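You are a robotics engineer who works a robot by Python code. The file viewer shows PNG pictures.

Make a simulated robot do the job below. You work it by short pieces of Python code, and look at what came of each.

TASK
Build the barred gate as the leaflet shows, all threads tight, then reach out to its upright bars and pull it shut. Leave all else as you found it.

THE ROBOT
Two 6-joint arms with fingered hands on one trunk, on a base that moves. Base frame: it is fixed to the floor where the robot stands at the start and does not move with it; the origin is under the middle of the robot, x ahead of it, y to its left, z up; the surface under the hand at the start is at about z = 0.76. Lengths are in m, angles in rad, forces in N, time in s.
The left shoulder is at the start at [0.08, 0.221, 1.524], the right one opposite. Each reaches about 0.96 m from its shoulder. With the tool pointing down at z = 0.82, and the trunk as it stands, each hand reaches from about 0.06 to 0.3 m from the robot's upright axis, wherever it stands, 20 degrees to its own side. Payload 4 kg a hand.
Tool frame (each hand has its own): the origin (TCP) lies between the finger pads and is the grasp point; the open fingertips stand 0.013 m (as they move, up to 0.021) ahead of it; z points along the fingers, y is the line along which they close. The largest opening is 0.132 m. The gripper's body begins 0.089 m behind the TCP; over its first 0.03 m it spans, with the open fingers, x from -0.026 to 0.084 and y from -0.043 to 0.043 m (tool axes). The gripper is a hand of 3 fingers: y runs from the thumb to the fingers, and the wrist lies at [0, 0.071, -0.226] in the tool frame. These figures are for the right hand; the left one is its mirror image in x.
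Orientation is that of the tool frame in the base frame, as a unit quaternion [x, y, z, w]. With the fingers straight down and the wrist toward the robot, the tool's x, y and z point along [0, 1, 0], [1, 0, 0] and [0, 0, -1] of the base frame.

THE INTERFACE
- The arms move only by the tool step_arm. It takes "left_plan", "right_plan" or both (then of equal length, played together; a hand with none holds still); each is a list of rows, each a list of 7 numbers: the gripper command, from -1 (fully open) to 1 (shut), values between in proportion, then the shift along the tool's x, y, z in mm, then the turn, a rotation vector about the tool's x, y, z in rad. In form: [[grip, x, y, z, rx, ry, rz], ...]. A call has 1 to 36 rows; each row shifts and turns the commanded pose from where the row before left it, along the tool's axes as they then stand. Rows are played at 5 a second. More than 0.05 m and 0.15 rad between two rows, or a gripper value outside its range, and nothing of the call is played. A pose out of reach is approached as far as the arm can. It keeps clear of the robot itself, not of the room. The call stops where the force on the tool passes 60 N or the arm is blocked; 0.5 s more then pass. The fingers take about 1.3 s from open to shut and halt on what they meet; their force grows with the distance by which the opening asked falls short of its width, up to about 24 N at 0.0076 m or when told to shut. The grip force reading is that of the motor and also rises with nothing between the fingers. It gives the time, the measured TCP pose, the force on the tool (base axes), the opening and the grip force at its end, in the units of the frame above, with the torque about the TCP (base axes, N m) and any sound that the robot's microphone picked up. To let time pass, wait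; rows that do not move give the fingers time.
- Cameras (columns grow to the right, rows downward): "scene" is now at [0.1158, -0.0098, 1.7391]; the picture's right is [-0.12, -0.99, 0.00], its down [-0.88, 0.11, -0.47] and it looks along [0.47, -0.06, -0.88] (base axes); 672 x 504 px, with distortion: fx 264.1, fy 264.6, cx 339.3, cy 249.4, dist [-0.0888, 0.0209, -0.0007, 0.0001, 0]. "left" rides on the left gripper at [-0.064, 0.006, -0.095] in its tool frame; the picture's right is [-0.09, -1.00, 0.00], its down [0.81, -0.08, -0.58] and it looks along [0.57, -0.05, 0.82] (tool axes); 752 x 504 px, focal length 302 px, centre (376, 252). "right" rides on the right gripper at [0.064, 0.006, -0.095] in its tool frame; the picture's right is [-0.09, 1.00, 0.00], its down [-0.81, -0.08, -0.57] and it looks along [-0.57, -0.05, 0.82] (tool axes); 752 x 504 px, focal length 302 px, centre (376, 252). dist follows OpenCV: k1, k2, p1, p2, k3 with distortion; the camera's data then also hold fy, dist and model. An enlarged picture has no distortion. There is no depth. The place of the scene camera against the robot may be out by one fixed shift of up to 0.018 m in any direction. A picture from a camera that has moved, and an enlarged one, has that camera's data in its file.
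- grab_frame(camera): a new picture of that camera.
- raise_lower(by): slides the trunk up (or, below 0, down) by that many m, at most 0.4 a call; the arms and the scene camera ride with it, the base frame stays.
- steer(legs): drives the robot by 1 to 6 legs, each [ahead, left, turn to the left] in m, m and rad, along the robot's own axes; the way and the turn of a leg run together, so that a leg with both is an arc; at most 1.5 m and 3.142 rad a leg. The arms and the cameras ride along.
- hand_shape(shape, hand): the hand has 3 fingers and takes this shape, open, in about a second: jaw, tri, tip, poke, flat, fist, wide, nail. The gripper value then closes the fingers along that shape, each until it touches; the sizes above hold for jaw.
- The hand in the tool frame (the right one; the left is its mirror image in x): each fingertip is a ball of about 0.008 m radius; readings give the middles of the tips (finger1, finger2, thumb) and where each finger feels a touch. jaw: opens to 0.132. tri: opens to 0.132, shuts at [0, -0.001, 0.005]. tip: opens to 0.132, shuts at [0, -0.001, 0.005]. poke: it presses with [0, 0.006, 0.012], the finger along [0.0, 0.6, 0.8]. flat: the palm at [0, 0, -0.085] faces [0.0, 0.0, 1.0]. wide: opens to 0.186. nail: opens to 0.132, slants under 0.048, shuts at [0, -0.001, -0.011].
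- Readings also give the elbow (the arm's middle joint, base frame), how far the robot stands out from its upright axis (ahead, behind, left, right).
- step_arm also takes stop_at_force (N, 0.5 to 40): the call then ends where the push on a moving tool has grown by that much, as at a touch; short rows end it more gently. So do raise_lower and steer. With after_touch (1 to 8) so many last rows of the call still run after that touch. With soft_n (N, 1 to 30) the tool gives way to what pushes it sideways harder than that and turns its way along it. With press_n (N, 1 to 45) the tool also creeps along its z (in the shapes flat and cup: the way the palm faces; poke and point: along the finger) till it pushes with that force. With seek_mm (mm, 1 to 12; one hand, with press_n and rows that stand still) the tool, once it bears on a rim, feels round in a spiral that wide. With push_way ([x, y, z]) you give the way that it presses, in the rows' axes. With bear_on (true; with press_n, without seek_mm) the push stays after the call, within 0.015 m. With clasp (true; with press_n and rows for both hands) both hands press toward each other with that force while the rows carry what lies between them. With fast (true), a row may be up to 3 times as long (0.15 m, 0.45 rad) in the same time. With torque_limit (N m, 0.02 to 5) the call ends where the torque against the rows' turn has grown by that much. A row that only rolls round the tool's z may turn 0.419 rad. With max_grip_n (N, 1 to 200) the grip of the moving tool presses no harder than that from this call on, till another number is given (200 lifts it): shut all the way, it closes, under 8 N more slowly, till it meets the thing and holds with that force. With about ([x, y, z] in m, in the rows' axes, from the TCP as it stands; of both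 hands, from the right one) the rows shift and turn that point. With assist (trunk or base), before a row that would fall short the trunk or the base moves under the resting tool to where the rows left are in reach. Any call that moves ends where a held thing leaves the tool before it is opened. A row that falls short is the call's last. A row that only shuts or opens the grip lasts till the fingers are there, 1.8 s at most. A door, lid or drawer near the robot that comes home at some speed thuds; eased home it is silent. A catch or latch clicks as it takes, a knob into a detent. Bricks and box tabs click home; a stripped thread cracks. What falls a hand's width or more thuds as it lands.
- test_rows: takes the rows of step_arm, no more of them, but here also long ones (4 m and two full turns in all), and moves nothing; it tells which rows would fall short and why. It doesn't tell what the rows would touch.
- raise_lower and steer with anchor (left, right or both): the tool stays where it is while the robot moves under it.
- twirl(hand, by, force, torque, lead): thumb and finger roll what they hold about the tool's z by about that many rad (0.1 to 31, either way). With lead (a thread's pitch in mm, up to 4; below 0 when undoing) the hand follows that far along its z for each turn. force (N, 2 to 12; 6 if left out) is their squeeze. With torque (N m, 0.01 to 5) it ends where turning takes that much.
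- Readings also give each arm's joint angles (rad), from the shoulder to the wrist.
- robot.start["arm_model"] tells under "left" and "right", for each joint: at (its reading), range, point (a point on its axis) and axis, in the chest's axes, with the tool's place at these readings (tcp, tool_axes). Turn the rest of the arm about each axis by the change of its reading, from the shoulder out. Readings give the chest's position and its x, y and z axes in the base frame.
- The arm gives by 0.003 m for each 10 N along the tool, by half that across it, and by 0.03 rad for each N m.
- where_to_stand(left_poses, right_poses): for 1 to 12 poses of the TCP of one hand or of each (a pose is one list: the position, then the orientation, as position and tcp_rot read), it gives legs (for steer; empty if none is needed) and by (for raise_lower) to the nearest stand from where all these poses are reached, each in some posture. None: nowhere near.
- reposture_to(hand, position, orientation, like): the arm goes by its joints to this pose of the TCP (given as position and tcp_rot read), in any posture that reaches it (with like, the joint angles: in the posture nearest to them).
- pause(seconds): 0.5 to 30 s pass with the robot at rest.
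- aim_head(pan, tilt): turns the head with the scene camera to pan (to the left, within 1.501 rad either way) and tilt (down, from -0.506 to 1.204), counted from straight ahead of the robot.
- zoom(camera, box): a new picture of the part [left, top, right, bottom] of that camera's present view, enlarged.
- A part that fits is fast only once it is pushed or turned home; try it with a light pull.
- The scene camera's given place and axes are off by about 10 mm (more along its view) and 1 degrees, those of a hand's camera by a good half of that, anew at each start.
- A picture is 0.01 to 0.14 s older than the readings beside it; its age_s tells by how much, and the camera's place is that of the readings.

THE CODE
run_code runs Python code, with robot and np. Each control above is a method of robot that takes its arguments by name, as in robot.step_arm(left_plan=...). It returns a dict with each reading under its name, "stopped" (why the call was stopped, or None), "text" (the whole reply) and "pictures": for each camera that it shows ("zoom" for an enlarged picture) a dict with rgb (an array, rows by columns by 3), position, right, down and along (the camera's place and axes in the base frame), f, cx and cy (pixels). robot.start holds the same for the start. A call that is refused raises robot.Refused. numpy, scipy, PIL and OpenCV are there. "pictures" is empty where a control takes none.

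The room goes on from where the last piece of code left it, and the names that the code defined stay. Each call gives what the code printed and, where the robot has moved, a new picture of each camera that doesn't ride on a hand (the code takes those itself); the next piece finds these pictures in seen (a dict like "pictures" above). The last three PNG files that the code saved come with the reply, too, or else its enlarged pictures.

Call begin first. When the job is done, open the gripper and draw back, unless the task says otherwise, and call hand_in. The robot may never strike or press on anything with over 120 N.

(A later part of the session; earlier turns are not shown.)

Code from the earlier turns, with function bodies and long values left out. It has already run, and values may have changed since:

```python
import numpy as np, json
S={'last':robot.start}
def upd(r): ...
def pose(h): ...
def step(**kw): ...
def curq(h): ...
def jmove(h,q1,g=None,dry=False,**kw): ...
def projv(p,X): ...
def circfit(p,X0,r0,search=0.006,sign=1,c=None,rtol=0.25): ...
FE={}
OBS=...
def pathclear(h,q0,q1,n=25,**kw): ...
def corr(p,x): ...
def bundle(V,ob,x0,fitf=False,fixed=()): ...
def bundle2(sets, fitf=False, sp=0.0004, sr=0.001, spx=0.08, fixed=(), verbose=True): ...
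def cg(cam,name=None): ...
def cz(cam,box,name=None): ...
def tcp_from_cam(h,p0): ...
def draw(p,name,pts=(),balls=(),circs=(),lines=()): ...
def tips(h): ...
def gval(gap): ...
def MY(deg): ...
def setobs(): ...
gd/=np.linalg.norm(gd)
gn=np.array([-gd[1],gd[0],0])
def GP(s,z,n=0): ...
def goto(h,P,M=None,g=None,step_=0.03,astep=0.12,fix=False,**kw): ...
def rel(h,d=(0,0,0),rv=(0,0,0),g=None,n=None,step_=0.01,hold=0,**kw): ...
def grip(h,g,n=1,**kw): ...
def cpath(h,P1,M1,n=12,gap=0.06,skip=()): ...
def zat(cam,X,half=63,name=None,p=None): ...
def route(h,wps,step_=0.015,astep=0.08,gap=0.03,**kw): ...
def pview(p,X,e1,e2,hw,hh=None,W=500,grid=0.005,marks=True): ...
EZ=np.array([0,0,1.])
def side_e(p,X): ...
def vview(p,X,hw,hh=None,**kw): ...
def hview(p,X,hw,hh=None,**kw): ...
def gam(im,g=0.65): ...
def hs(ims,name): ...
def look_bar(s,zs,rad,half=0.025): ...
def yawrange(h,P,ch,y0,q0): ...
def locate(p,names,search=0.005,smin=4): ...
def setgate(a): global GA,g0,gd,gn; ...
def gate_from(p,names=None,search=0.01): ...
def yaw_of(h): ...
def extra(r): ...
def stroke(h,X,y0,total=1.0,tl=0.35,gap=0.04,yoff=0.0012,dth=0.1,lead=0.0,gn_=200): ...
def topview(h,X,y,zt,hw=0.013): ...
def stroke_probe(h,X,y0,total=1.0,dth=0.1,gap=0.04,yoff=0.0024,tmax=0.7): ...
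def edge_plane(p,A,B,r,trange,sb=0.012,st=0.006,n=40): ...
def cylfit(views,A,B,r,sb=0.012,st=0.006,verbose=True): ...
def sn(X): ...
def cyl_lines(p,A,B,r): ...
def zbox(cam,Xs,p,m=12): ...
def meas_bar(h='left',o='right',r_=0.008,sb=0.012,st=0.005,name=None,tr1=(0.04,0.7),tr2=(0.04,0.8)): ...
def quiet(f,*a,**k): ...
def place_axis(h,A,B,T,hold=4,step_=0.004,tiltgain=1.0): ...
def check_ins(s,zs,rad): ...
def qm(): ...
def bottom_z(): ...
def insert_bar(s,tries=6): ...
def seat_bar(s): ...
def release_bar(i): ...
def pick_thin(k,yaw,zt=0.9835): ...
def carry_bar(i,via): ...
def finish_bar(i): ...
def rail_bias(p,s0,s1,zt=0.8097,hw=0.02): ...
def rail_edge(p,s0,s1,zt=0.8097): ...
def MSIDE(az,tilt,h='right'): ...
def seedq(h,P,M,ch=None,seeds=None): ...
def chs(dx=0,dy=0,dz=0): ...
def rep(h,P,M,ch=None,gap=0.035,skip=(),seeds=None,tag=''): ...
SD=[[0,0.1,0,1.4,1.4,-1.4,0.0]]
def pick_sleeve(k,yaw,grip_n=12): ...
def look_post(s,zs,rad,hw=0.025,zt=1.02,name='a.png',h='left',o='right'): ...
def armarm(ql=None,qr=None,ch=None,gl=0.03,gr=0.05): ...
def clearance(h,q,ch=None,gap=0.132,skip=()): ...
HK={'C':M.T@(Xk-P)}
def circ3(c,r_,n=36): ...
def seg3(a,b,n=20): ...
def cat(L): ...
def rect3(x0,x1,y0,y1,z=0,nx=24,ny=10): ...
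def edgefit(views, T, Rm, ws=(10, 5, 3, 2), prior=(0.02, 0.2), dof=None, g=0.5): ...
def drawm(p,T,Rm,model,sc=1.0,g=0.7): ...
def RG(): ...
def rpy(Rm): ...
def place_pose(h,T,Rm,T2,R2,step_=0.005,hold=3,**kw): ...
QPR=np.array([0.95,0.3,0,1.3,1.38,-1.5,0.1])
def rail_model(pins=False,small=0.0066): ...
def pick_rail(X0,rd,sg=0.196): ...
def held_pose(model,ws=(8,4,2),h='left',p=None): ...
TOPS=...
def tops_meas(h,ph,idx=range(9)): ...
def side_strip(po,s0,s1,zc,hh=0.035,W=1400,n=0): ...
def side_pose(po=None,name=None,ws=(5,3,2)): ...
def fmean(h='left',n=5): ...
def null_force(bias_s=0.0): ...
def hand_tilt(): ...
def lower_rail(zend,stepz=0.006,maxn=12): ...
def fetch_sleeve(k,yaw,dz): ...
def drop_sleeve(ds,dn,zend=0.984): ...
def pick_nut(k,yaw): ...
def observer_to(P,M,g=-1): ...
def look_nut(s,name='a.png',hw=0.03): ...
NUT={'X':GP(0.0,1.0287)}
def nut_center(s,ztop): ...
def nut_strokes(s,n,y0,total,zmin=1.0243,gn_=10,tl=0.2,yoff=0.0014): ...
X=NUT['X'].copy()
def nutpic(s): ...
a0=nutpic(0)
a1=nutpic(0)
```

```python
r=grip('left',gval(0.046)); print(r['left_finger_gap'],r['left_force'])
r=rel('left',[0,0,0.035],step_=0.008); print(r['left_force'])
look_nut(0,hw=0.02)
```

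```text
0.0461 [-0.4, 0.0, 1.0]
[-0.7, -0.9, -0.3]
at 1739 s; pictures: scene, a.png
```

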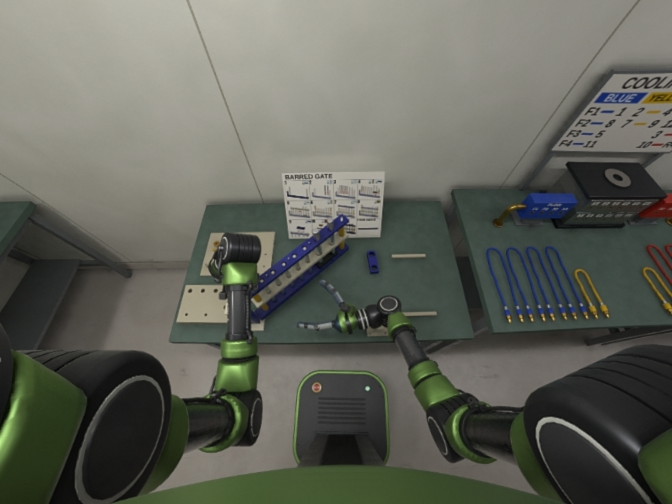

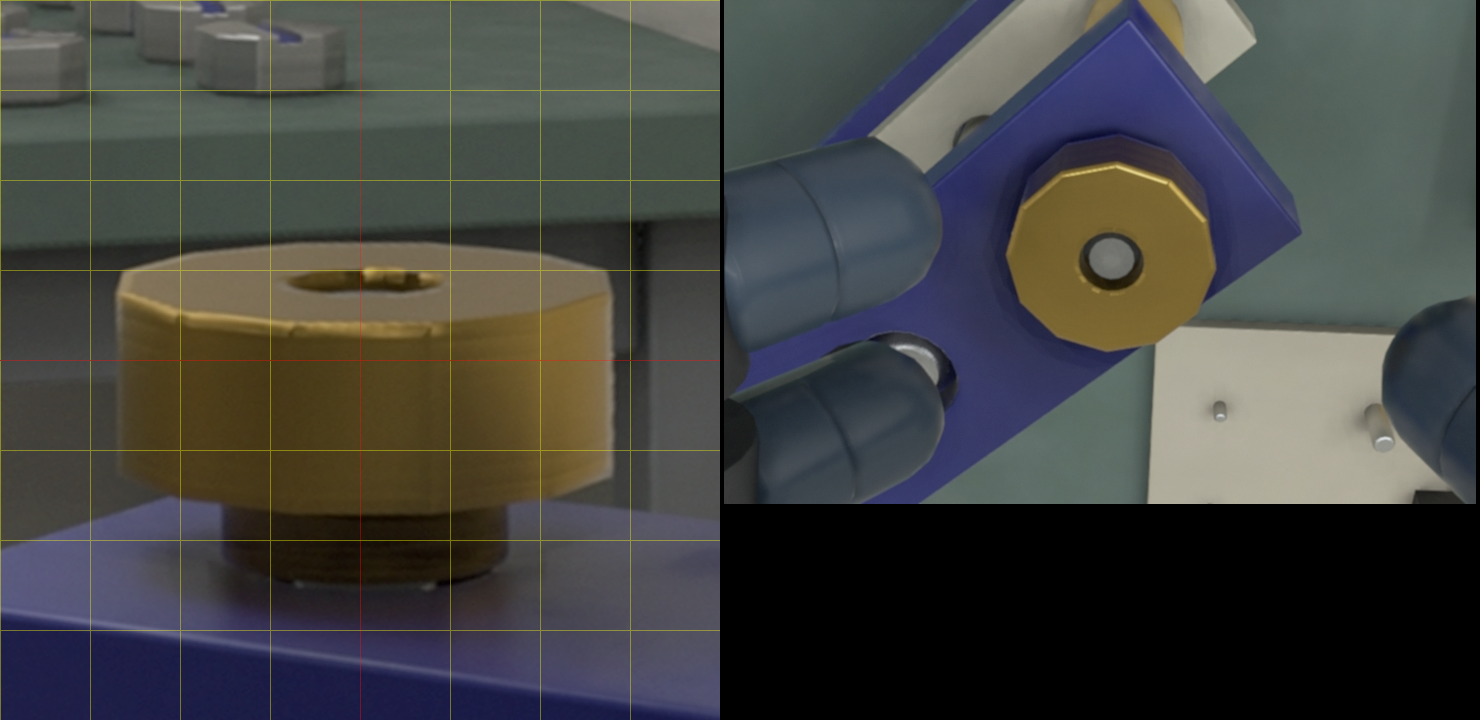

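```python
print(S['last']['text'])
from scipy import ndimage as ndi
def nut_phase(s,ztop=1.0237,h='left'):
    X=GP(s,ztop); z=zat(h,X,100); C,r_,s_,e=circfit(z,X,0.0044,0.003,rtol=0.08)
    rgb=z['rgb'].astype(float); yel=rgb[...,0]-rgb[...,2]; lum=rgb.sum(2)
    th=np.radians(np.arange(0,360,2.0)); rs=np.arange(0.0115,0.0155,0.00004); out=[]
    for t in th:
        pts=C+rs[:,None]*np.array([np.cos(t),np.sin(t),0]); uv=np.array([projv(z,p) for p in pts])
        v=ndi.map_coordinates(yel,[uv[:,1],uv[:,0]],order=1,mode='nearest'); d=-ndi.gaussian_filter1d(v,2,order=1); out.append((rs[np.argmax(d)],d.max()))
    out=np.array(out); ok=(out[:,1]>np.percentile(out[:,1],35))
    for it in range(3):
        A=np.c_[np.ones(len(th)),np.cos(th),np.sin(th),np.cos(2*th),np.sin(2*th),np.cos(12*th),np.sin(12*th)]
        c=np.linalg.lstsq(A[ok],out[ok,0],rcond=None)[0]; res=out[:,0]-A@c; ok=ok&(abs(res)<max(2.5*res[ok].std(),0.0001))
    ph=np.degrees(np.arctan2(c[6],c[5]))/12
    print('   phase',round(ph%30,1),'amp',round(np.hypot(c[5],c[6])*1000,2),'R',round(c[0]*1000,2),'n',ok.sum(),'s,n',np.round(sn(C)*1000,1))
    return ph%30,C,z
ph0,C0,z0=nut_phase(0)
```

```text
t: 1739.0
left_position: [0.4029, 0.109, 1.0606]
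left_tcp_rot: [1.0, -0.004, 0.003, 0.0]
left_force: [-0.7, -0.9, -0.3]
left_moment: [0.0, 0.01, 0.01]
left_finger_gap: 0.0463
left_grasp_force: 0.2
left_shape: tip
left_fingertips: [[-0.0122, 0.0306, 0.0054], [0.0123, 0.0316, 0.005], [-0.0005, -0.0324, 0.004]]
left_joint angles: [0.052, -0.131, 0.0, 2.08, -0.721, -1.808, -1.868]
left_elbow: [0.0694, 0.0177, 1.197]
right_position: [0.3744, -0.1006, 0.9992]
right_tcp_rot: [0.624, 0.405, 0.56, -0.366]
right_force: [-0.9, 0.6, 0.1]
right_moment: [0.0, -0.01, 0.01]
right_finger_gap: 0.1317
right_grasp_force: 0.1
right_shape: jaw
right_fingertips: [[0.0126, 0.0734, 0.0051], [-0.0114, 0.0745, 0.0051], [-0.0001, -0.0747, 0.0038]]
right_joint angles: [-0.314, -0.154, 0.0, 1.307, 1.517, -1.499, -0.347]
right_elbow: [0.0661, -0.4304, 1.1996]
left joints allow a turn about the tool's z of: [1.047, -0.175]
trunk travel left (down, up): [-0.825, 0.015]
robot x, y, heading: [0.0044, -0.2066, 0.012]
stands out: [0.455, 0.29, 0.379, 0.311]
chest position: [0.0043, -0.2036, 1.5721]
chest axes: [[0.9999, 0.0114, -0.0012], [-0.0114, 0.9999, -0.0002], [0.0012, 0.0003, 1.0]]
head pan, tilt: [0.002, 1.051]
   phase 1.2 amp 0.18 R 13.78 n 117 s,n [-0.6  2. ]
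at 1739 s; pictures: 1577_zoom.png
```

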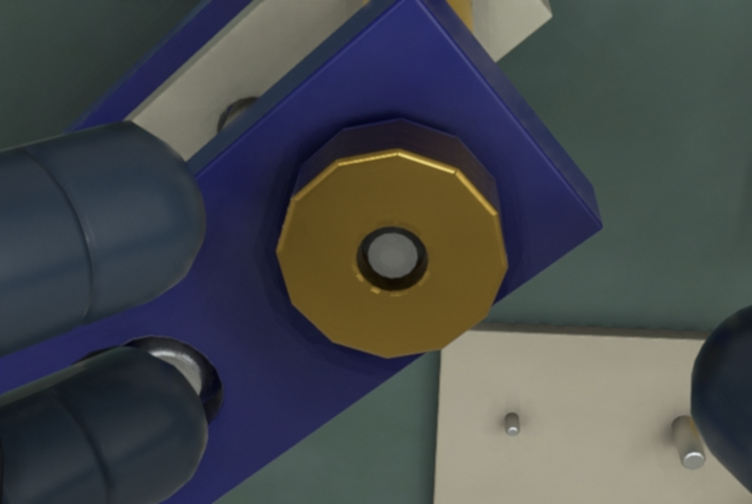

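```python
X=C0.copy(); X[2]=1.0243
P0,M0=pose('left')
r=goto('left',X+[0,0,0.02]-0.0018*MY(-90)[:,1],MY(-90)); r=goto('left',X-0.0018*MY(-90)[:,1],MY(-90),step_=0.004,stop_at_force=4); print(r['stopped'])
r=stroke_probe('left',X,-90,total=0.8,dth=0.05,gap=0.038,yoff=0.0018,tmax=0.33)
r=grip('left',gval(0.046)); r=rel('left',[0,0,0.035],step_=0.008); r=goto('left',P0,M0)
ph1,C1,z1=nut_phase(0)
hs([gam(z0['rgb'],0.8),gam(z1['rgb'],0.8)],'a.png')
```

```text
None
grip 0.0191 [1.5, -1.1, -0.1] [-0.07, 0.0, -0.04] [[-0.0116, 0.0194, 0.0047], [0.0125, 0.0187, 0.0053], [0.0001, -0.0156, 0.003]]
[(-93, 0.02, [3.7, -1.7]), (-96, 0.09, [4.9, -2.2]), (-98, 0.17, [4.1, -2.7]), (-101, 0.2, [4.9, -4.0]), (-104, 0.21, [5.5, -1.8]), (-107, 0.23, [4.8, -3.9]), (-109, 0.22, [6.1, -3.3]), (-112, 0.25, [3.9, -4.0]), (-115, 0.3, [6.1, -4.5])]
   phase 0.9 amp 0.19 R 13.75 n 115 s,n [-1.4  0. ]
at 1760 s; pictures: scene, a.png
```

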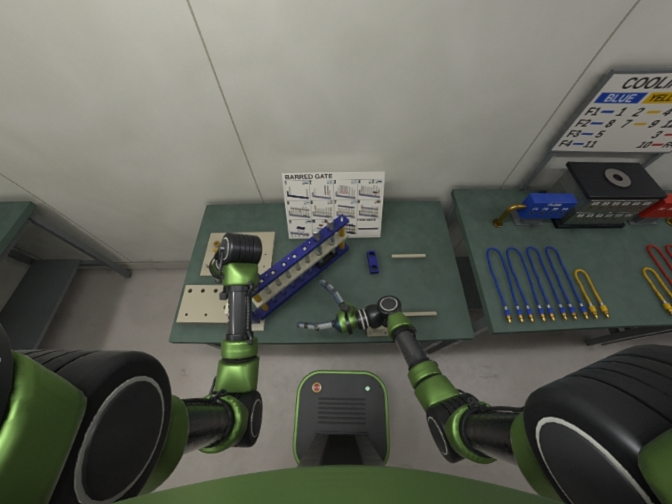

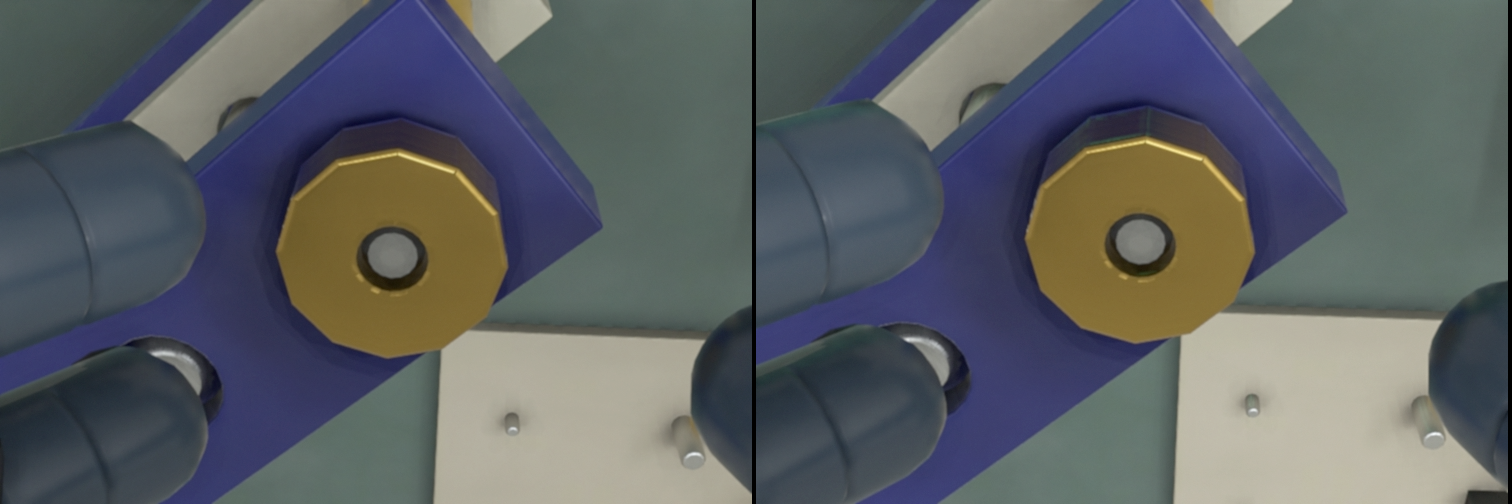

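```python
print(pathclear('right',curq('right'),QPR,gap=0.132))
r=rel('left',[0,0,0.05],step_=0.02)
r=jmove('right',QPR,g=gval(0.05)); print(extra(r))
r=route('left',[((0.50,0.16,1.13),-110),((0.62,0.2,1.12),-115)],gap=0.046); print(pose('left')[0])
print(OBS); print(FE)
```

```text
(np.float64(0.09562477532264141), 'toprail', 1)
path n 23 min [ 0.3733 -0.7829  1.0008] max [ 0.6507 -0.1005  1.1536]
[]
[0.6218 0.1988 1.1195]
{'post1': (array([0.41  , 0.1032, 0.76  ]), array([0.41  , 0.1032, 1.02  ]), 0.006), 'post2': (array([ 0.6901, -0.1824,  0.76  ]), array([ 0.6901, -0.1824,  1.02  ]), 0.006), 'hinge': ([0.365, 0.19, 0.76], [0.365, 0.19, 0.91], 0.026), 'leaftop': ([0.9, 0.04, 1.03], [0.9, -0.39, 1.03], 0.02), 'leafmid': ([0.83, 0.04, 0.9], [0.83, -0.39, 0.9], 0.03), 'stop': ([0.36, -0.345, 0.76], [0.36, -0.345, 0.81], 0.03), 'rail': (array([0.396 , 0.1174, 0.795 ]), array([ 0.7041, -0.1967,  0.795 ]), 0.024), 'B7': (array([ 0.6516, -0.1431,  0.76  ]), array([ 0.6516, -0.1431,  1.0615]), 0.0125), 'B6': (array([ 0.6061, -0.0967,  0.76  ]), array([ 0.6061, -0.0967,  1.0615]), 0.0125), 'B5': (array([ 0.5676, -0.0575,  0.76  ]), array([ 0.5676, -0.0575,  1.007 ]), 0.008), 'B4': (array([ 0.5361, -0.0253,  0.76  ]), array([ 0.5361, -0.0253,  1.007 ]), 0.008), 'B3': (array([0.5045, 0.0068, 0.76  ]), array([0.5045, 0.0068, 1.007 ]), 0.008), 'B2': (array([0.473 , 0.0389, 0.76  ]), array([0.473 , 0.0389, 1.007 ]), 0.008), 'B1': (array([0.4415, 0.071 , 0.76  ]), array([0.4415, 0.071 , 1.007 ]), 0.008), 'barrel': ([np.float64(0.37149308520303254), np.float64(0.14241776231602685), 0.76], [np.float64(0.37149308520303254), np.float64(0.14241776231602685), 0.9], 0.022), 'sign': ([0.655, 0.25, 0.8], [0.65, 0.37, 0.8], 0.022), 'sl1': (array([0.41  , 0.1032, 0.81  ]), array([0.41  , 0.1032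, 0.99  ]), 0.011), 'blueblk': ([0.57, -0.31, 0.77], [0.66, -0.31, 0.77], 0.02), 'sl2': (array([ 0.6901, -0.1824,  0.81  ]), array([ 0.6901, -0.1824,  0.99  ]), 0.011), 'leafL': ([0.76, 0.04, 0.76], [0.9, 0.04, 1.03], 0.01), 'mid': (array([0.403 , 0.1103, 0.903 ]), array([ 0.6971, -0.1895,  0.903 ]), 0.021), 'toprail': (array([0.41  , 0.1032, 1.    ]), array([ 0.6901, -0.1824,  1.    ]), 0.02)}
{'b1': [array([0.4415, 0.071 , 0.8097]), 0.007296296626641556, (0, 0, 1)], 'b2': [array([0.473 , 0.0389, 0.8097]), 0.007579114027645539, (0, 0, 1)], 'b3': [array([0.5045, 0.0068, 0.8097]), 0.007376571226523214, (0, 0, 1)], 'b4': [array([ 0.5361, -0.0253,  0.8097]), 0.007534007991904787, (0, 0, 1)], 'b5': [array([ 0.5676, -0.0575,  0.8097]), 0.007488843461119516, (0, 0, 1)], 'b6': [array([ 0.6061, -0.0967,  0.8097]), 0.0048, (0, 0, 1)], 'b7': [array([ 0.6516, -0.1431,  0.8097]), 0.0048, (0, 0, 1)], 'c8': [array([ 0.7454, -0.4368,  0.7874]), 0.00603090078913267, None], 'c7': [array([ 0.6902, -0.4393,  0.7877]), 0.012779953601445668, None], 'c6': [array([ 0.6251, -0.4425,  0.7876]), 0.012787542072674143, None], 'c5': [array([ 0.57  , -0.4452,  0.7876]), 0.00823535568377385, None], 'c4': [array([ 0.5248, -0.4473,  0.7877]), 0.0082697393134799, None], 'c2': [array([ 0.4347, -0.4516,  0.7876]), 0.00833540674294352, None], 'c1': [array([ 0.3896, -0.4538,  0.7875]), 0.008367367674933046, None], 'c3': [array([ 0.4798, -0.4495,  0.7877]), 0.00829593258432585, None], 'c0': [array([ 0.3448, -0.4558,  0.7878]), 0.0056826901319368866, None], 't0': [array([0.4797, 0.2735, 0.983 ]), 0.005, None, -1], 't1': [array([0.4774, 0.3286, 0.9837]), 0.005, None, -1], 't2': [array([0.4747, 0.3836, 0.9837]), 0.005, None, -1], 't3': [array([0.4719, 0.4387, 0.9837]), 0.005, None, -1], 't4': [array([0.4097, 0.2701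, 0.983 ]), 0.005, None, -1], 'T0': [array([0.3775, 0.3441, 1.0455]), 0.009, None, -1], 's0': [array([0.603 , 0.2241, 0.8528]), 0.006, None, 1], 's1': [array([0.6001, 0.2843, 0.8527]), 0.006, None, 1], 's2': [array([0.5972, 0.3445, 0.8528]), 0.006, None, 1], 's3': [array([0.5943, 0.4047, 0.8525]), 0.006, None, 1], 'n0': [array([0.7188, 0.3129, 0.7823]), 0.0035, None, 1], 'n1': [array([0.7075, 0.3911, 0.7823]), 0.0035, None, 1], 'red': [array([0.7167, 0.2415, 0.7899]), 0.006, None, 1], 'k0': [array([0.8567, 0.2349, 0.7888]), 0.0125, None, 1], 'k1': [array([0.853 , 0.1683, 0.7801]), 0.0125, None, 1], 'T1': [array([0.3738, 0.4232, 1.0455]), 0.009, None, -1]}
at 1772 s; pictures: scene
```

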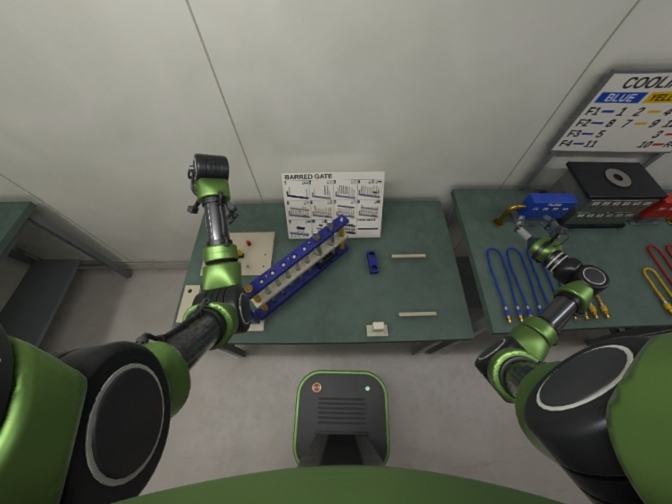

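```python
r=upd(robot.steer(legs=[[0.06,0.16,0]])); print(extra(r),r['stopped'])
r=upd(robot.raise_lower(by=-0.17)); print(extra(r),r['stopped'],pose('left')[0],pose('right')[0])
print(clearance('right',curq('right'),gap=0.05),clearance('left',curq('left'),gap=0.05))
p=cg('left'); hs([gam(p['rgb'],0.8)],'a.png')
```

```text
[] None
[] None [0.6787 0.3624 0.9501] [ 0.6658 -0.6188  0.9837]
(np.float64(0.18747261769878046), 'stop', 33) (np.float64(0.08370561443494896), 'toprail', 33)
at 1777 s; pictures: scene, a.png
```

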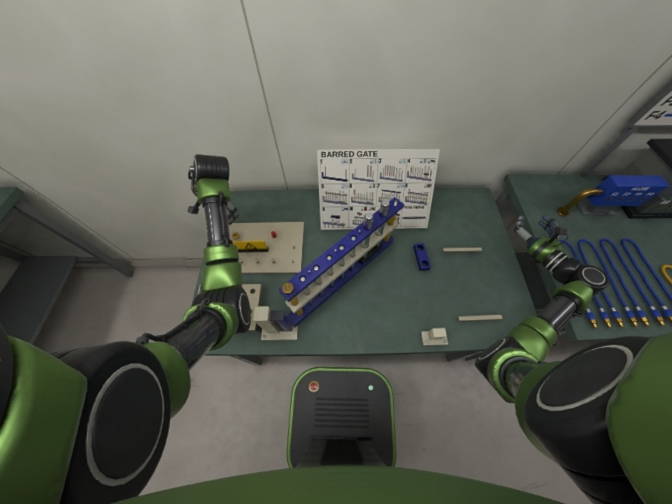

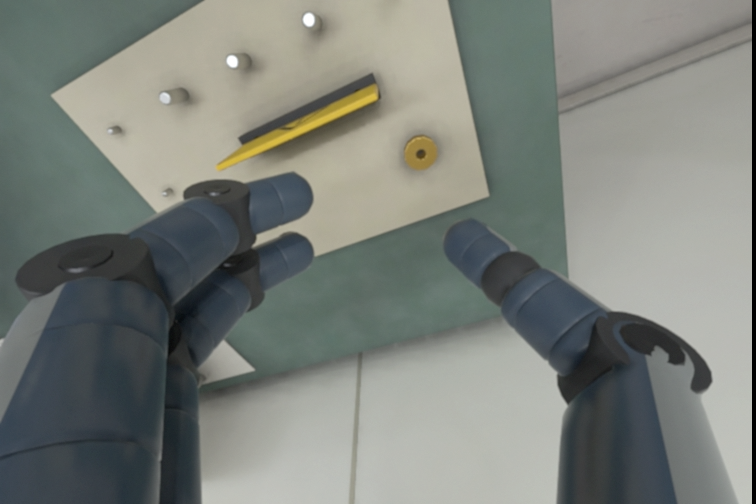

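```python
pick_nut('n1',-95)
p=cg('left'); P,M=pose('left'); z=zat('left',P+M@HK['C'],110,p=p); hs([gam(p['rgb'],0.8),gam(z['rgb'],0.8)],'a.png'); print(HK,S['last']['left_finger_gap'])
```

```text
off [-0.9943 -0.4495  0.    ] 8.8 6.8
(np.float64(0.0), (np.float64(0.006799389149346968), 'table'), array([ 0.2347,  0.6635,  0.    ,  0.6402, -0.7258, -1.1537, -1.6512]))
[0.7075 0.3939 0.7826] [-0.1, 0.2, 0.8] None
grip [0.707  0.3911 0.7817] 0.0218 10.0 [-0.3, 0.2, 2.2] [[-0.0117, 0.0151, 0.0047], [0.0122, 0.018, 0.005], [-0.0006, -0.0178, 0.0016]]
{'C': array([-0.0004,  0.0005, -0.0006]), 'R': array([[ 1.,  0.,  0.],
       [ 0., -1.,  0.],
       [ 0.,  0., -1.]])} 0.0211
at 1789 s; pictures: scene, a.png
```

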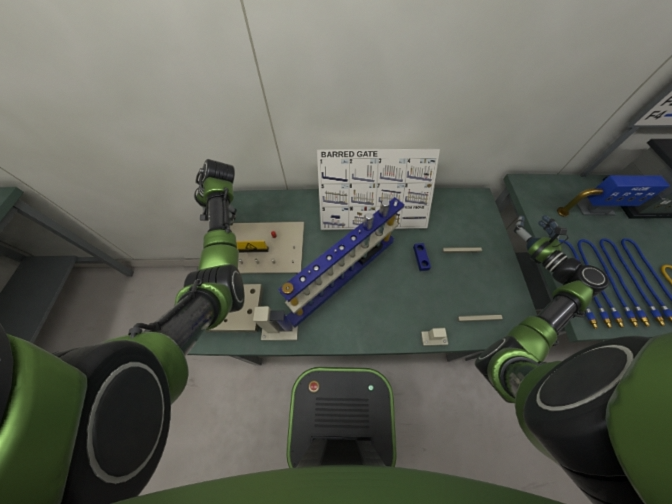

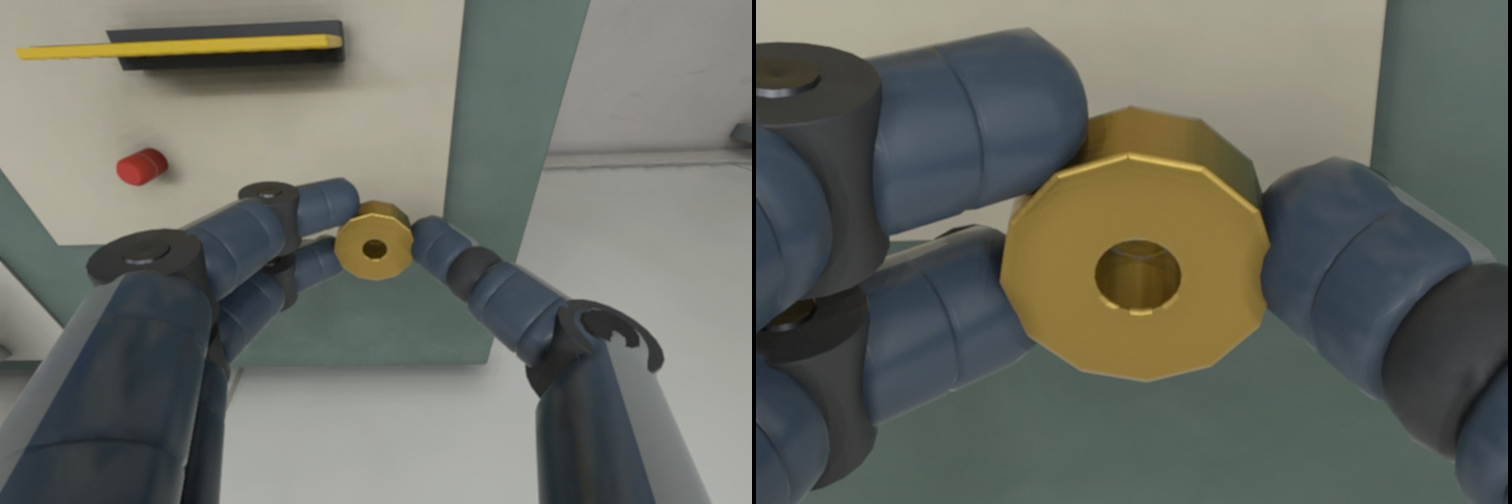

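```python
r=rel('left',[-0.02,-0.03,0.06],step_=0.015)
r=upd(robot.raise_lower(by=0.17)); print(extra(r),r['stopped'],pose('left')[0],r['left_finger_gap'])
r=route('left',[((0.62,0.25,1.13),-110)],gap=0.03)
r=upd(robot.steer(legs=[[-0.04,-0.24,0]])); print(extra(r),r['stopped'],pose('left')[0],pose('right')[0],r['left_finger_gap'])
print(r['text'].split('robot x')[1][:200])
```

```text
[] None [0.6862 0.3601 1.1138] 0.0213
[] None [0.5822 0.0069 1.1288] [ 0.6271 -0.8641  1.1517] 0.0213
, y, heading: [0.0217, -0.2844, 0.011]
stands out: [0.62, 0.29, 0.349, 0.676]
chest position: [0.028, -0.2853, 1.5727]
chest axes: [[0.9999, 0.0104, -0.0024], [-0.0104, 0.9999, 0.0002], [0.0024, -0.00
at 1799 s; pictures: scene
```

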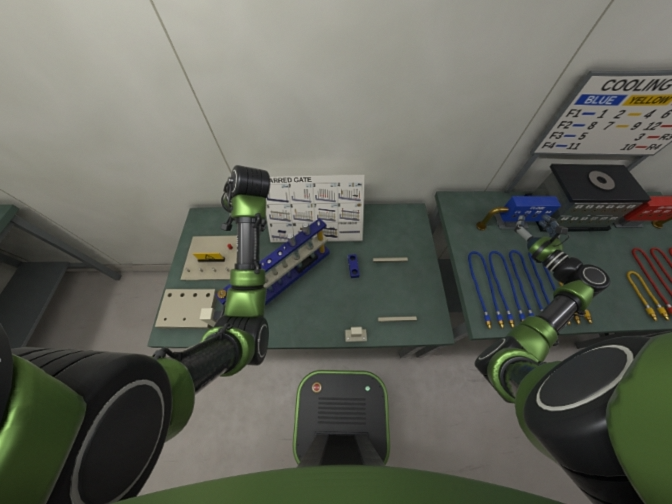

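```python
Xp=GP(0.4,1.0243)
for y in (-80,-90,-100,-120,-140,-160,-172,-185): rep('left',Xp,MY(y),gap=0.036,skip=('post2','sl2','toprail'),tag=str(y))
ql,_=seedq('left',Xp,MY(-135))
for az,tl,P in [(66,6,GP(0.47,1.0,-0.15)),(80,6,GP(0.52,1.0,-0.12)),(90,6,GP(0.52,1.0,-0.11)),(60,6,GP(0.44,1.0,-0.15)),(45,6,GP(0.40,1.0,-0.15)),(100,6,GP(0.53,1.0,-0.08))]:
    q=rep('right',P,MSIDE(az,tl),gap=0.132,seeds=SD,tag=str(az)); print([armarm(ql=seedq('left',Xp,MY(y))[0],qr=q,gr=0.132) for y in (-100,-135,-172)])
```

```text
-80 left [ 0.69  -0.182  1.024] [-0.31  0.82  0.    0.58 -0.62 -1.73 -1.09] 0.0 0.008 ('B7', 5)
   -90 left [ 0.69  -0.182  1.024] [-0.32  0.75  0.    0.71 -0.66 -1.68 -1.26] 0.0 0.015 ('B7', 5)
   -100 left [ 0.69  -0.182  1.024] [-0.33  0.69  0.    0.82 -0.69 -1.61 -1.42] 0.0 0.022 ('B7', 2)
   -120 left [ 0.69  -0.182  1.024] [-0.32  0.59  0.    0.99 -0.69 -1.45 -1.74] 0.0 0.031 ('B7', 2)
   -140 left [ 0.69  -0.182  1.024] [-0.31  0.51  0.    1.13 -0.6  -1.27 -2.07] 0.0 0.025 ('B7', 1)
   -160 left [ 0.69  -0.182  1.024] [-0.28  0.45  0.    1.22 -0.43 -1.11 -2.45] 0.0 0.015 ('B7', 1)
   -172 left [ 0.69  -0.182  1.024] [-0.25  0.43  0.    1.25 -0.28 -1.04 -2.7 ] 0.0 0.009 ('B7', 1)
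   -185 left [ 0.69  -0.182  1.024] [-0.22  0.42  0.    1.27 -0.1  -1.   -2.99] 0.0 0.0 ('B7', 4)
   66 right [ 0.632 -0.337  1.   ] [ 0.14  0.64  0.    0.21  1.23 -1.78 -0.7 ] 0.0197 0.131 ('leafmid', 1)
[(0.116, [6, 0]), (0.12, [4, 2]), (0.121, [3, 2])]
   80 right [ 0.688 -0.352  1.   ] [ 0.14  0.74  0.    0.21  1.08 -1.87 -0.65] 0.084 0.139 ('leafmid', 1)
[(0.108, [6, 0]), (0.115, [6, 2]), (0.121, [6, 2])]
   90 right [ 0.696 -0.345  1.   ] [ 0.12  0.78  0.    0.21  0.99 -1.94 -0.67] 0.1113 0.143 ('toprail', 1)
[(0.089, [6, 0]), (0.101, [6, 0]), (0.119, [15, 0])]
   60 right [ 0.611 -0.316  1.   ] [ 0.1   0.46  0.    0.48  1.35 -1.74 -0.59] 0.0 0.135 ('toprail', 2)
[(0.108, [3, 0]), (0.112, [3, 0]), (0.114, [3, 2])]
   45 right [ 0.583 -0.287  1.   ] [-0.01  0.1   0.    1.03  1.54 -1.44 -0.37] 0.0 0.116 ('toprail', 2)
[(0.103, [4, 0]), (0.104, [3, 0]), (0.109, [3, 2])]
   100 right [ 0.724 -0.331  1.   ] [ 0.08  0.83  0.    0.21  0.9  -1.98 -0.68] 0.1517 0.129 ('toprail', 1)
[(0.069, [6, 0]), (0.082, [9, 0]), (0.092, [15, 0])]
at 1799 s; pictures: none, as the robot has not moved
```

```python
r=observer_to(GP(0.44,1.0,-0.15),MSIDE(60,6)); print(extra(r))
r=route('left',[(GP(0.4,1.115),-120)],gap=0.025); r=route('left',[(GP(0.4,1.075),-120)],gap=0.025,step_=0.008)
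ph=cg('left'); o=tops_meas('left',ph,range(5,9)); print(TOPS)
P,M=pose('left'); z=zat('left',P+M@HK['C'],63,p=ph); Xn=P+M@HK['C']; C,r_,s_,e=circfit(z,Xn,0.0044,0.003,rtol=0.08); print('nut in hand',M.T@(C-P)*1000,r_*2000,s_)
hs([gam(ph['rgb'],0.8),gam(cg('right')['rgb'],0.8)],'a.png')
```

```text
right [ 0.611 -0.316  1.   ] [ 0.1   0.46  0.    0.48  1.35 -1.74 -0.59] 0.0 0.135 ('toprail', 2)
(np.float64(0.11978535554123823), 'leafmid', 1) (0.265, [3, 2])
path n 16 min [ 0.6111 -0.8637  1.    ] max [ 0.7    -0.316   1.1551]
[]
   7 ds,dn [0.  1.1] dia 20.6 7.7 2.66
   8 ds,dn [-0.1  0.5] dia 6.0 5.9 0.35
[(0, 1.023, 0.003), (0.045, 1.007, 0.005), (0.09, 1.007, 0.005), (0.135, 1.007, 0.005), (0.18, 1.007, 0.005), (0.225, 1.007, 0.005), (0.28, 1.0615, 0.0095), (0.345, 1.0615, 0.0095), (0.4, 1.023, 0.003)]
nut in hand [ 3.1151 -0.9059 -0.6192] 8.865084893920212 4.052499358908064
at 1807 s; pictures: scene, a.png
```

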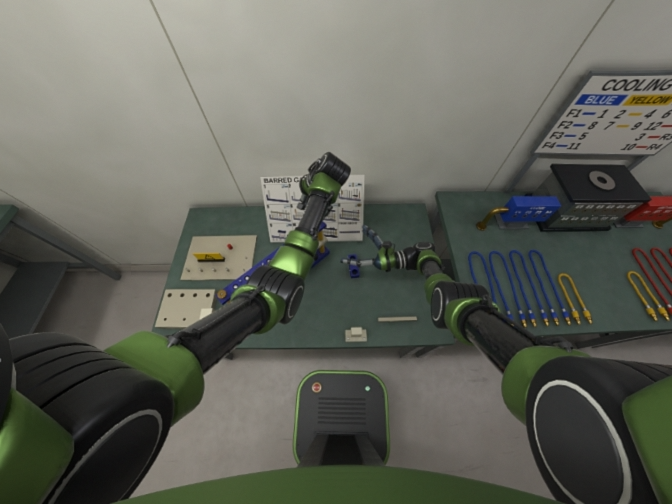

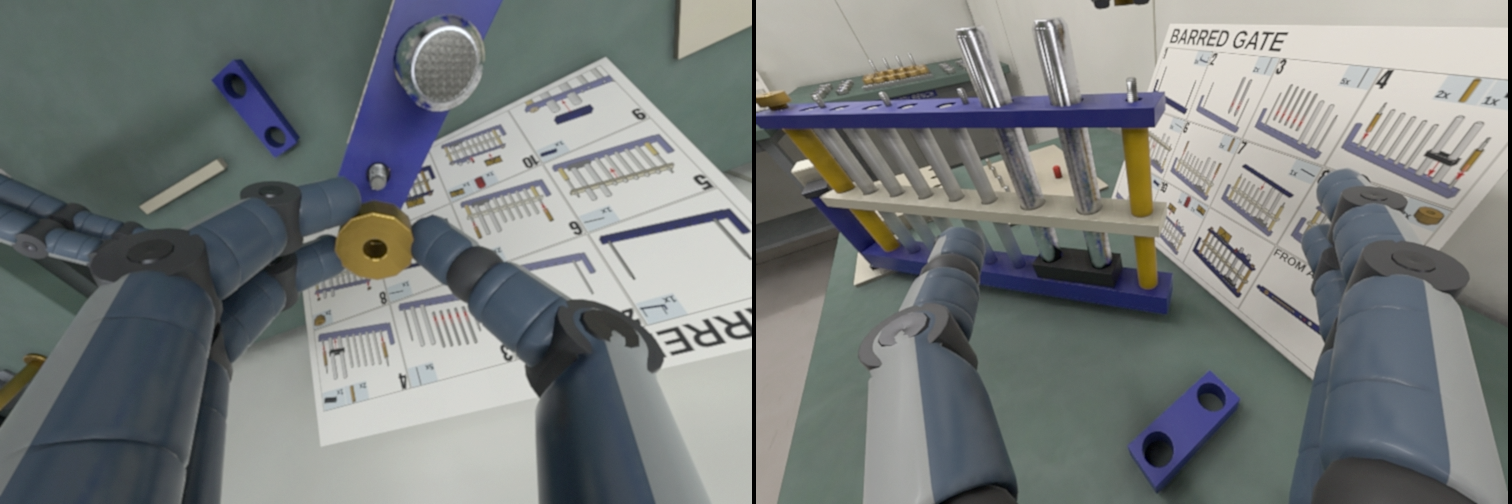

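```python
Xpost=o[8].copy(); print(Xpost)
M=MY(-120); tgt=Xpost-M@HK['C']; tgt[2]=1.0435
r=goto('left',tgt,M,step_=0.005,stop_at_force=3); r=goto('left',tgt,M); print(pose('left')[0]-tgt,r['left_force'])
def look_nutpost(s,name='a.png'):
    P,M=pose('left'); Xn=P+M@HK['C']
    zo=zat('right',GP(s,1.028),63); zh=zat('left',Xn-[0,0,0.008],63)
    a=gam(vview(zo,GP(s,1.028),0.02,0.02,W=560),0.7)
    c=gam(hview(zh,np.array([*GP(s,0)[:2],Xn[2]]),0.02,W=560),0.7)
    e=side_e(zh,GP(s,1.02)); b=gam(pview(zh,GP(s,1.02),e,EZ,0.02,0.03,W=373),0.7)
    print('e obs (s,n)',np.round([side_e(zo,GP(s,1.02))@gd,side_e(zo,GP(s,1.02))@gn],2),'e hold',np.round([e@gd,e@gn],2)); hs([a,b,c],name); return zo,zh
zo,zh=look_nutpost(0.4)
```

```text
[ 0.6904 -0.182   1.023 ]
[-0.0014  0.0001 -0.0007] [0.6, 0.0, -0.8]
e obs (s,n) [0.96 0.29] e hold [ 0.34 -0.94]
at 1810 s; pictures: scene, a.png
```

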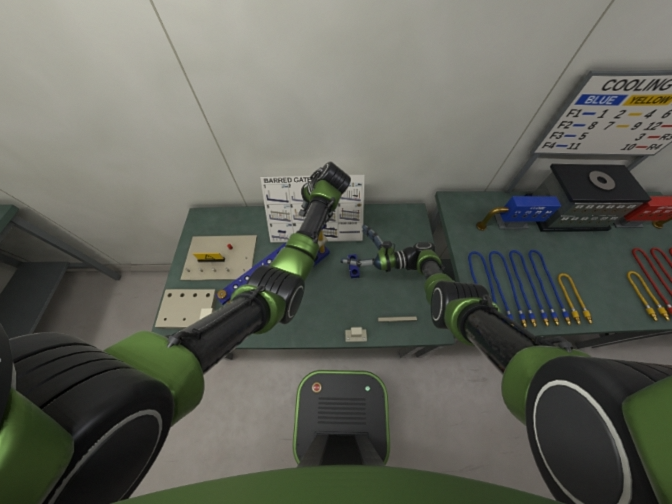

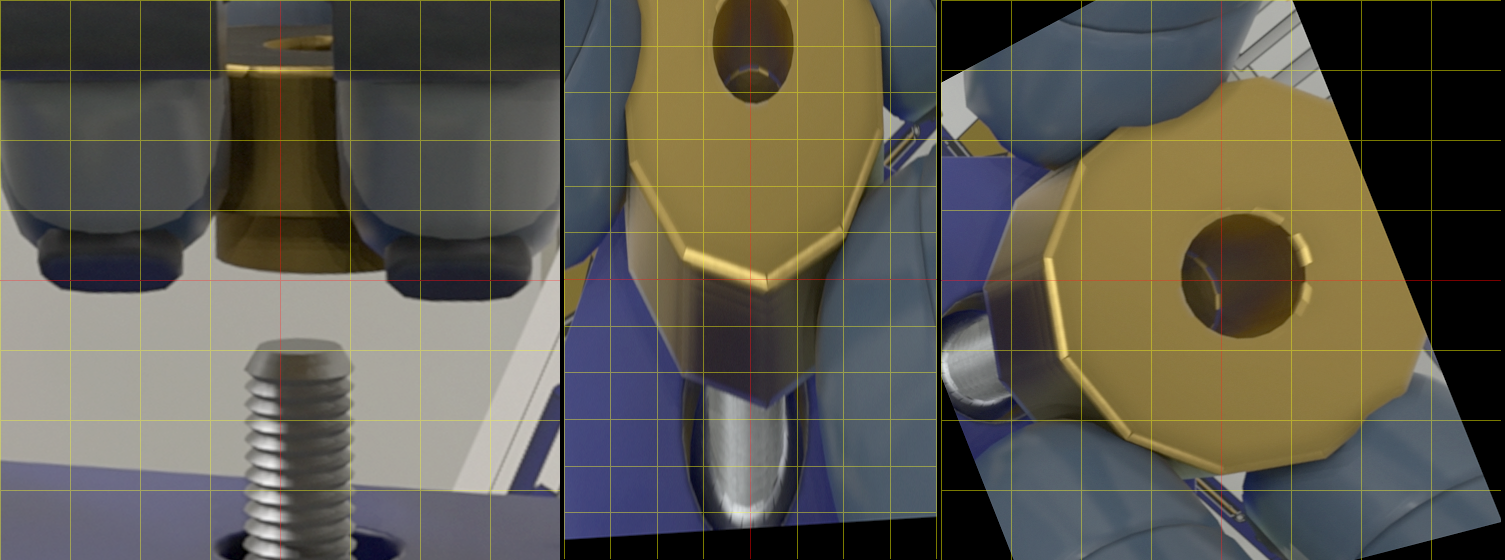

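```python
r=rel('left',-0.0019*gd+[0,0,-0.003],n=2,hold=2); print(pose('left')[0],r['left_force'])
zo,zh=look_nutpost(0.4)
```

```text
[ 0.6889 -0.1809  1.0414] [-0.3, -0.1, -1.2]
e obs (s,n) [0.96 0.29] e hold [ 0.33 -0.94]
at 1811 s; pictures: scene, a.png
```

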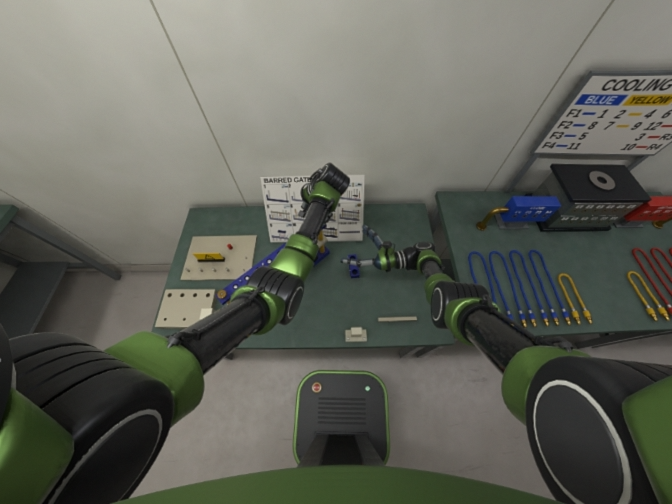

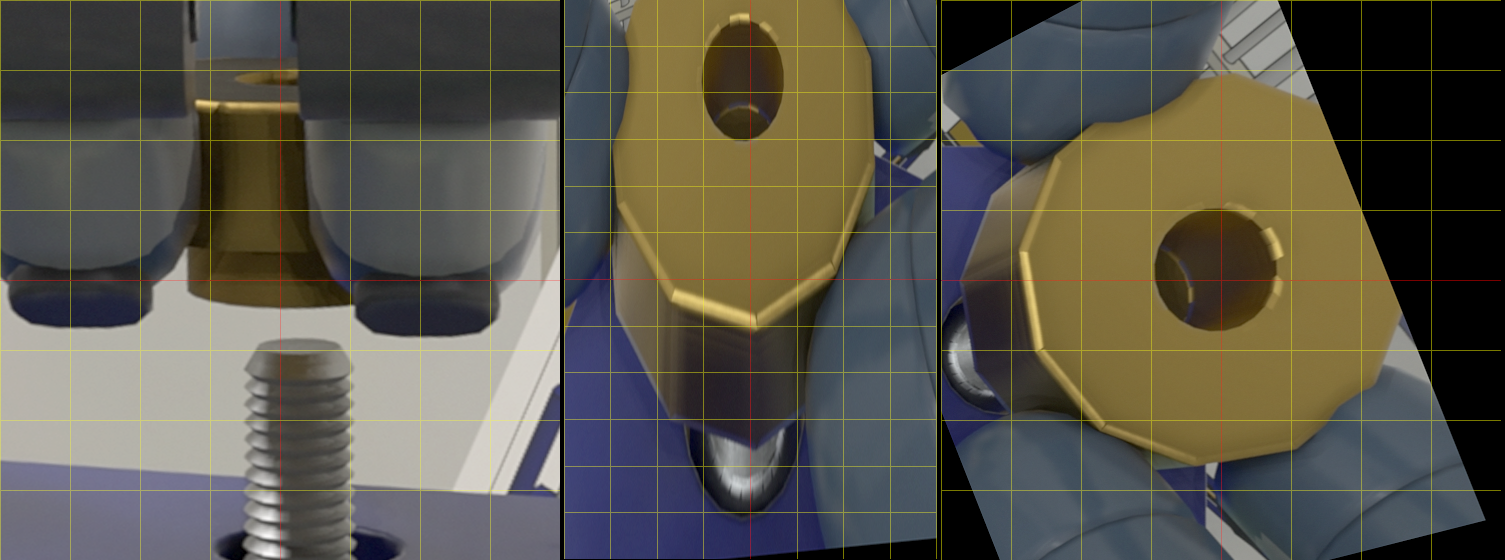

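```python
r=rel('left',[0,0,-0.0145],step_=0.001,stop_at_force=2.5); print(pose('left')[0],r['left_force'],r['left_moment'],extra(r))
zo,zh=look_nutpost(0.4)
```

```text
[ 0.6892 -0.1809  1.0273] [0.4, -0.3, 0.9] [-0.03, 0.04, 0.0] []
e obs (s,n) [0.96 0.29] e hold [ 0.32 -0.95]
at 1814 s; pictures: scene, a.png
```

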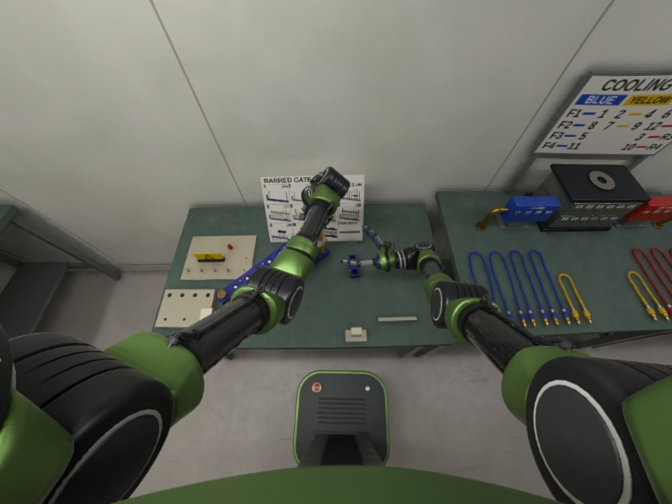

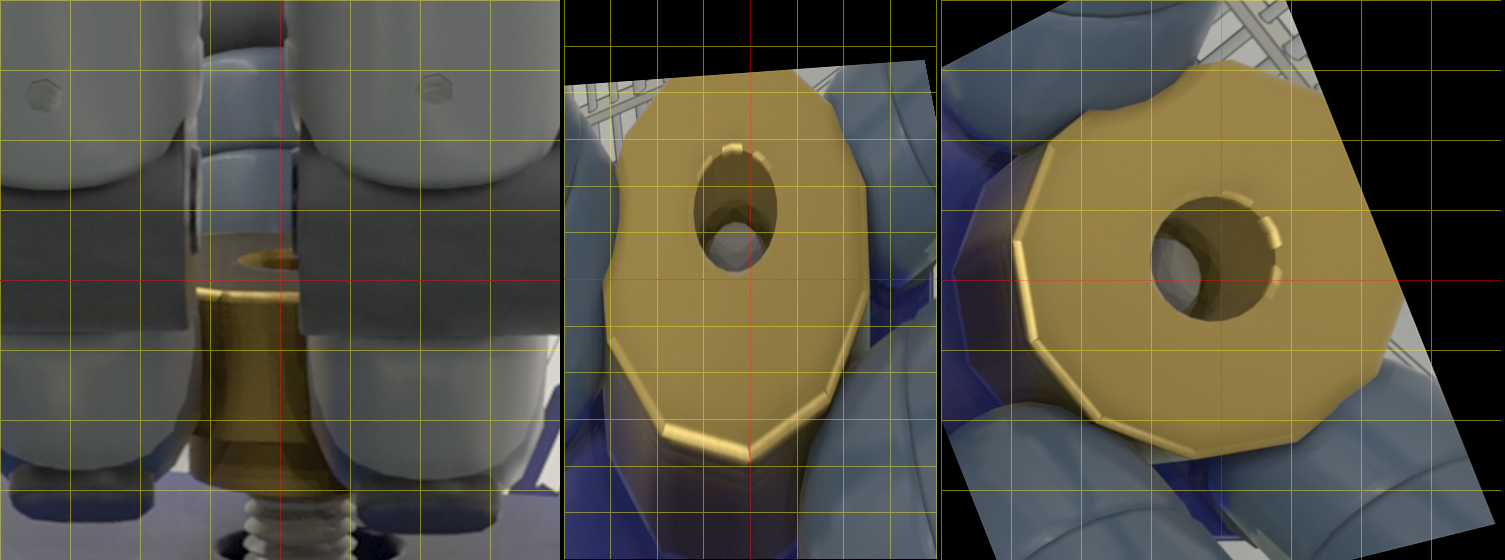

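```python
r=step(left_plan=[[1,0,0,0.03,0,0,0.087]]*10,torque_limit=0.2,about=[0,0.001,0]); print(yaw_of('left'),r['left_force'],r['left_moment'],extra(r))
P,M=pose('left'); C=nut_center(0.4,1.029); print(M.T@(C-P)*1000)
NUT['X']=P+0.0014*M[:,1]; NUT['X'][2]=1.0283; print(sn(NUT['X']))
r=nut_strokes(0.4,3,-95,1.28,yoff=0.0014); grip('left',gval(0.036)); look_nut(0.4,hw=0.02)
```

```text
-169.61093166494015 [0.2, -0.5, 2.0] [-0.01, 0.0, 0.04] []
   nut s,n [399.3102  -2.6417] 8.7 6.4
[ 1.0604  0.5589 -2.9996]
[ 0.3979 -0.0028]
turned 73.1 F0 [-0.4, -0.4, 0.1] F [2.1, -0.6, -0.1] M [-0.02, 0.02, 0.02] gap 0.0187 []
turned 73.2 F0 [1.4, -1.4, -0.3] F [2.7, -2.0, -0.6] M [-0.02, 0.03, 0.03] gap 0.0194 []
turned 73.4 F0 [2.5, -1.6, -0.2] F [3.3, -4.0, -0.1] M [-0.01, -0.02, 0.01] gap 0.0202 []
at 1844 s; pictures: scene, a.png
```

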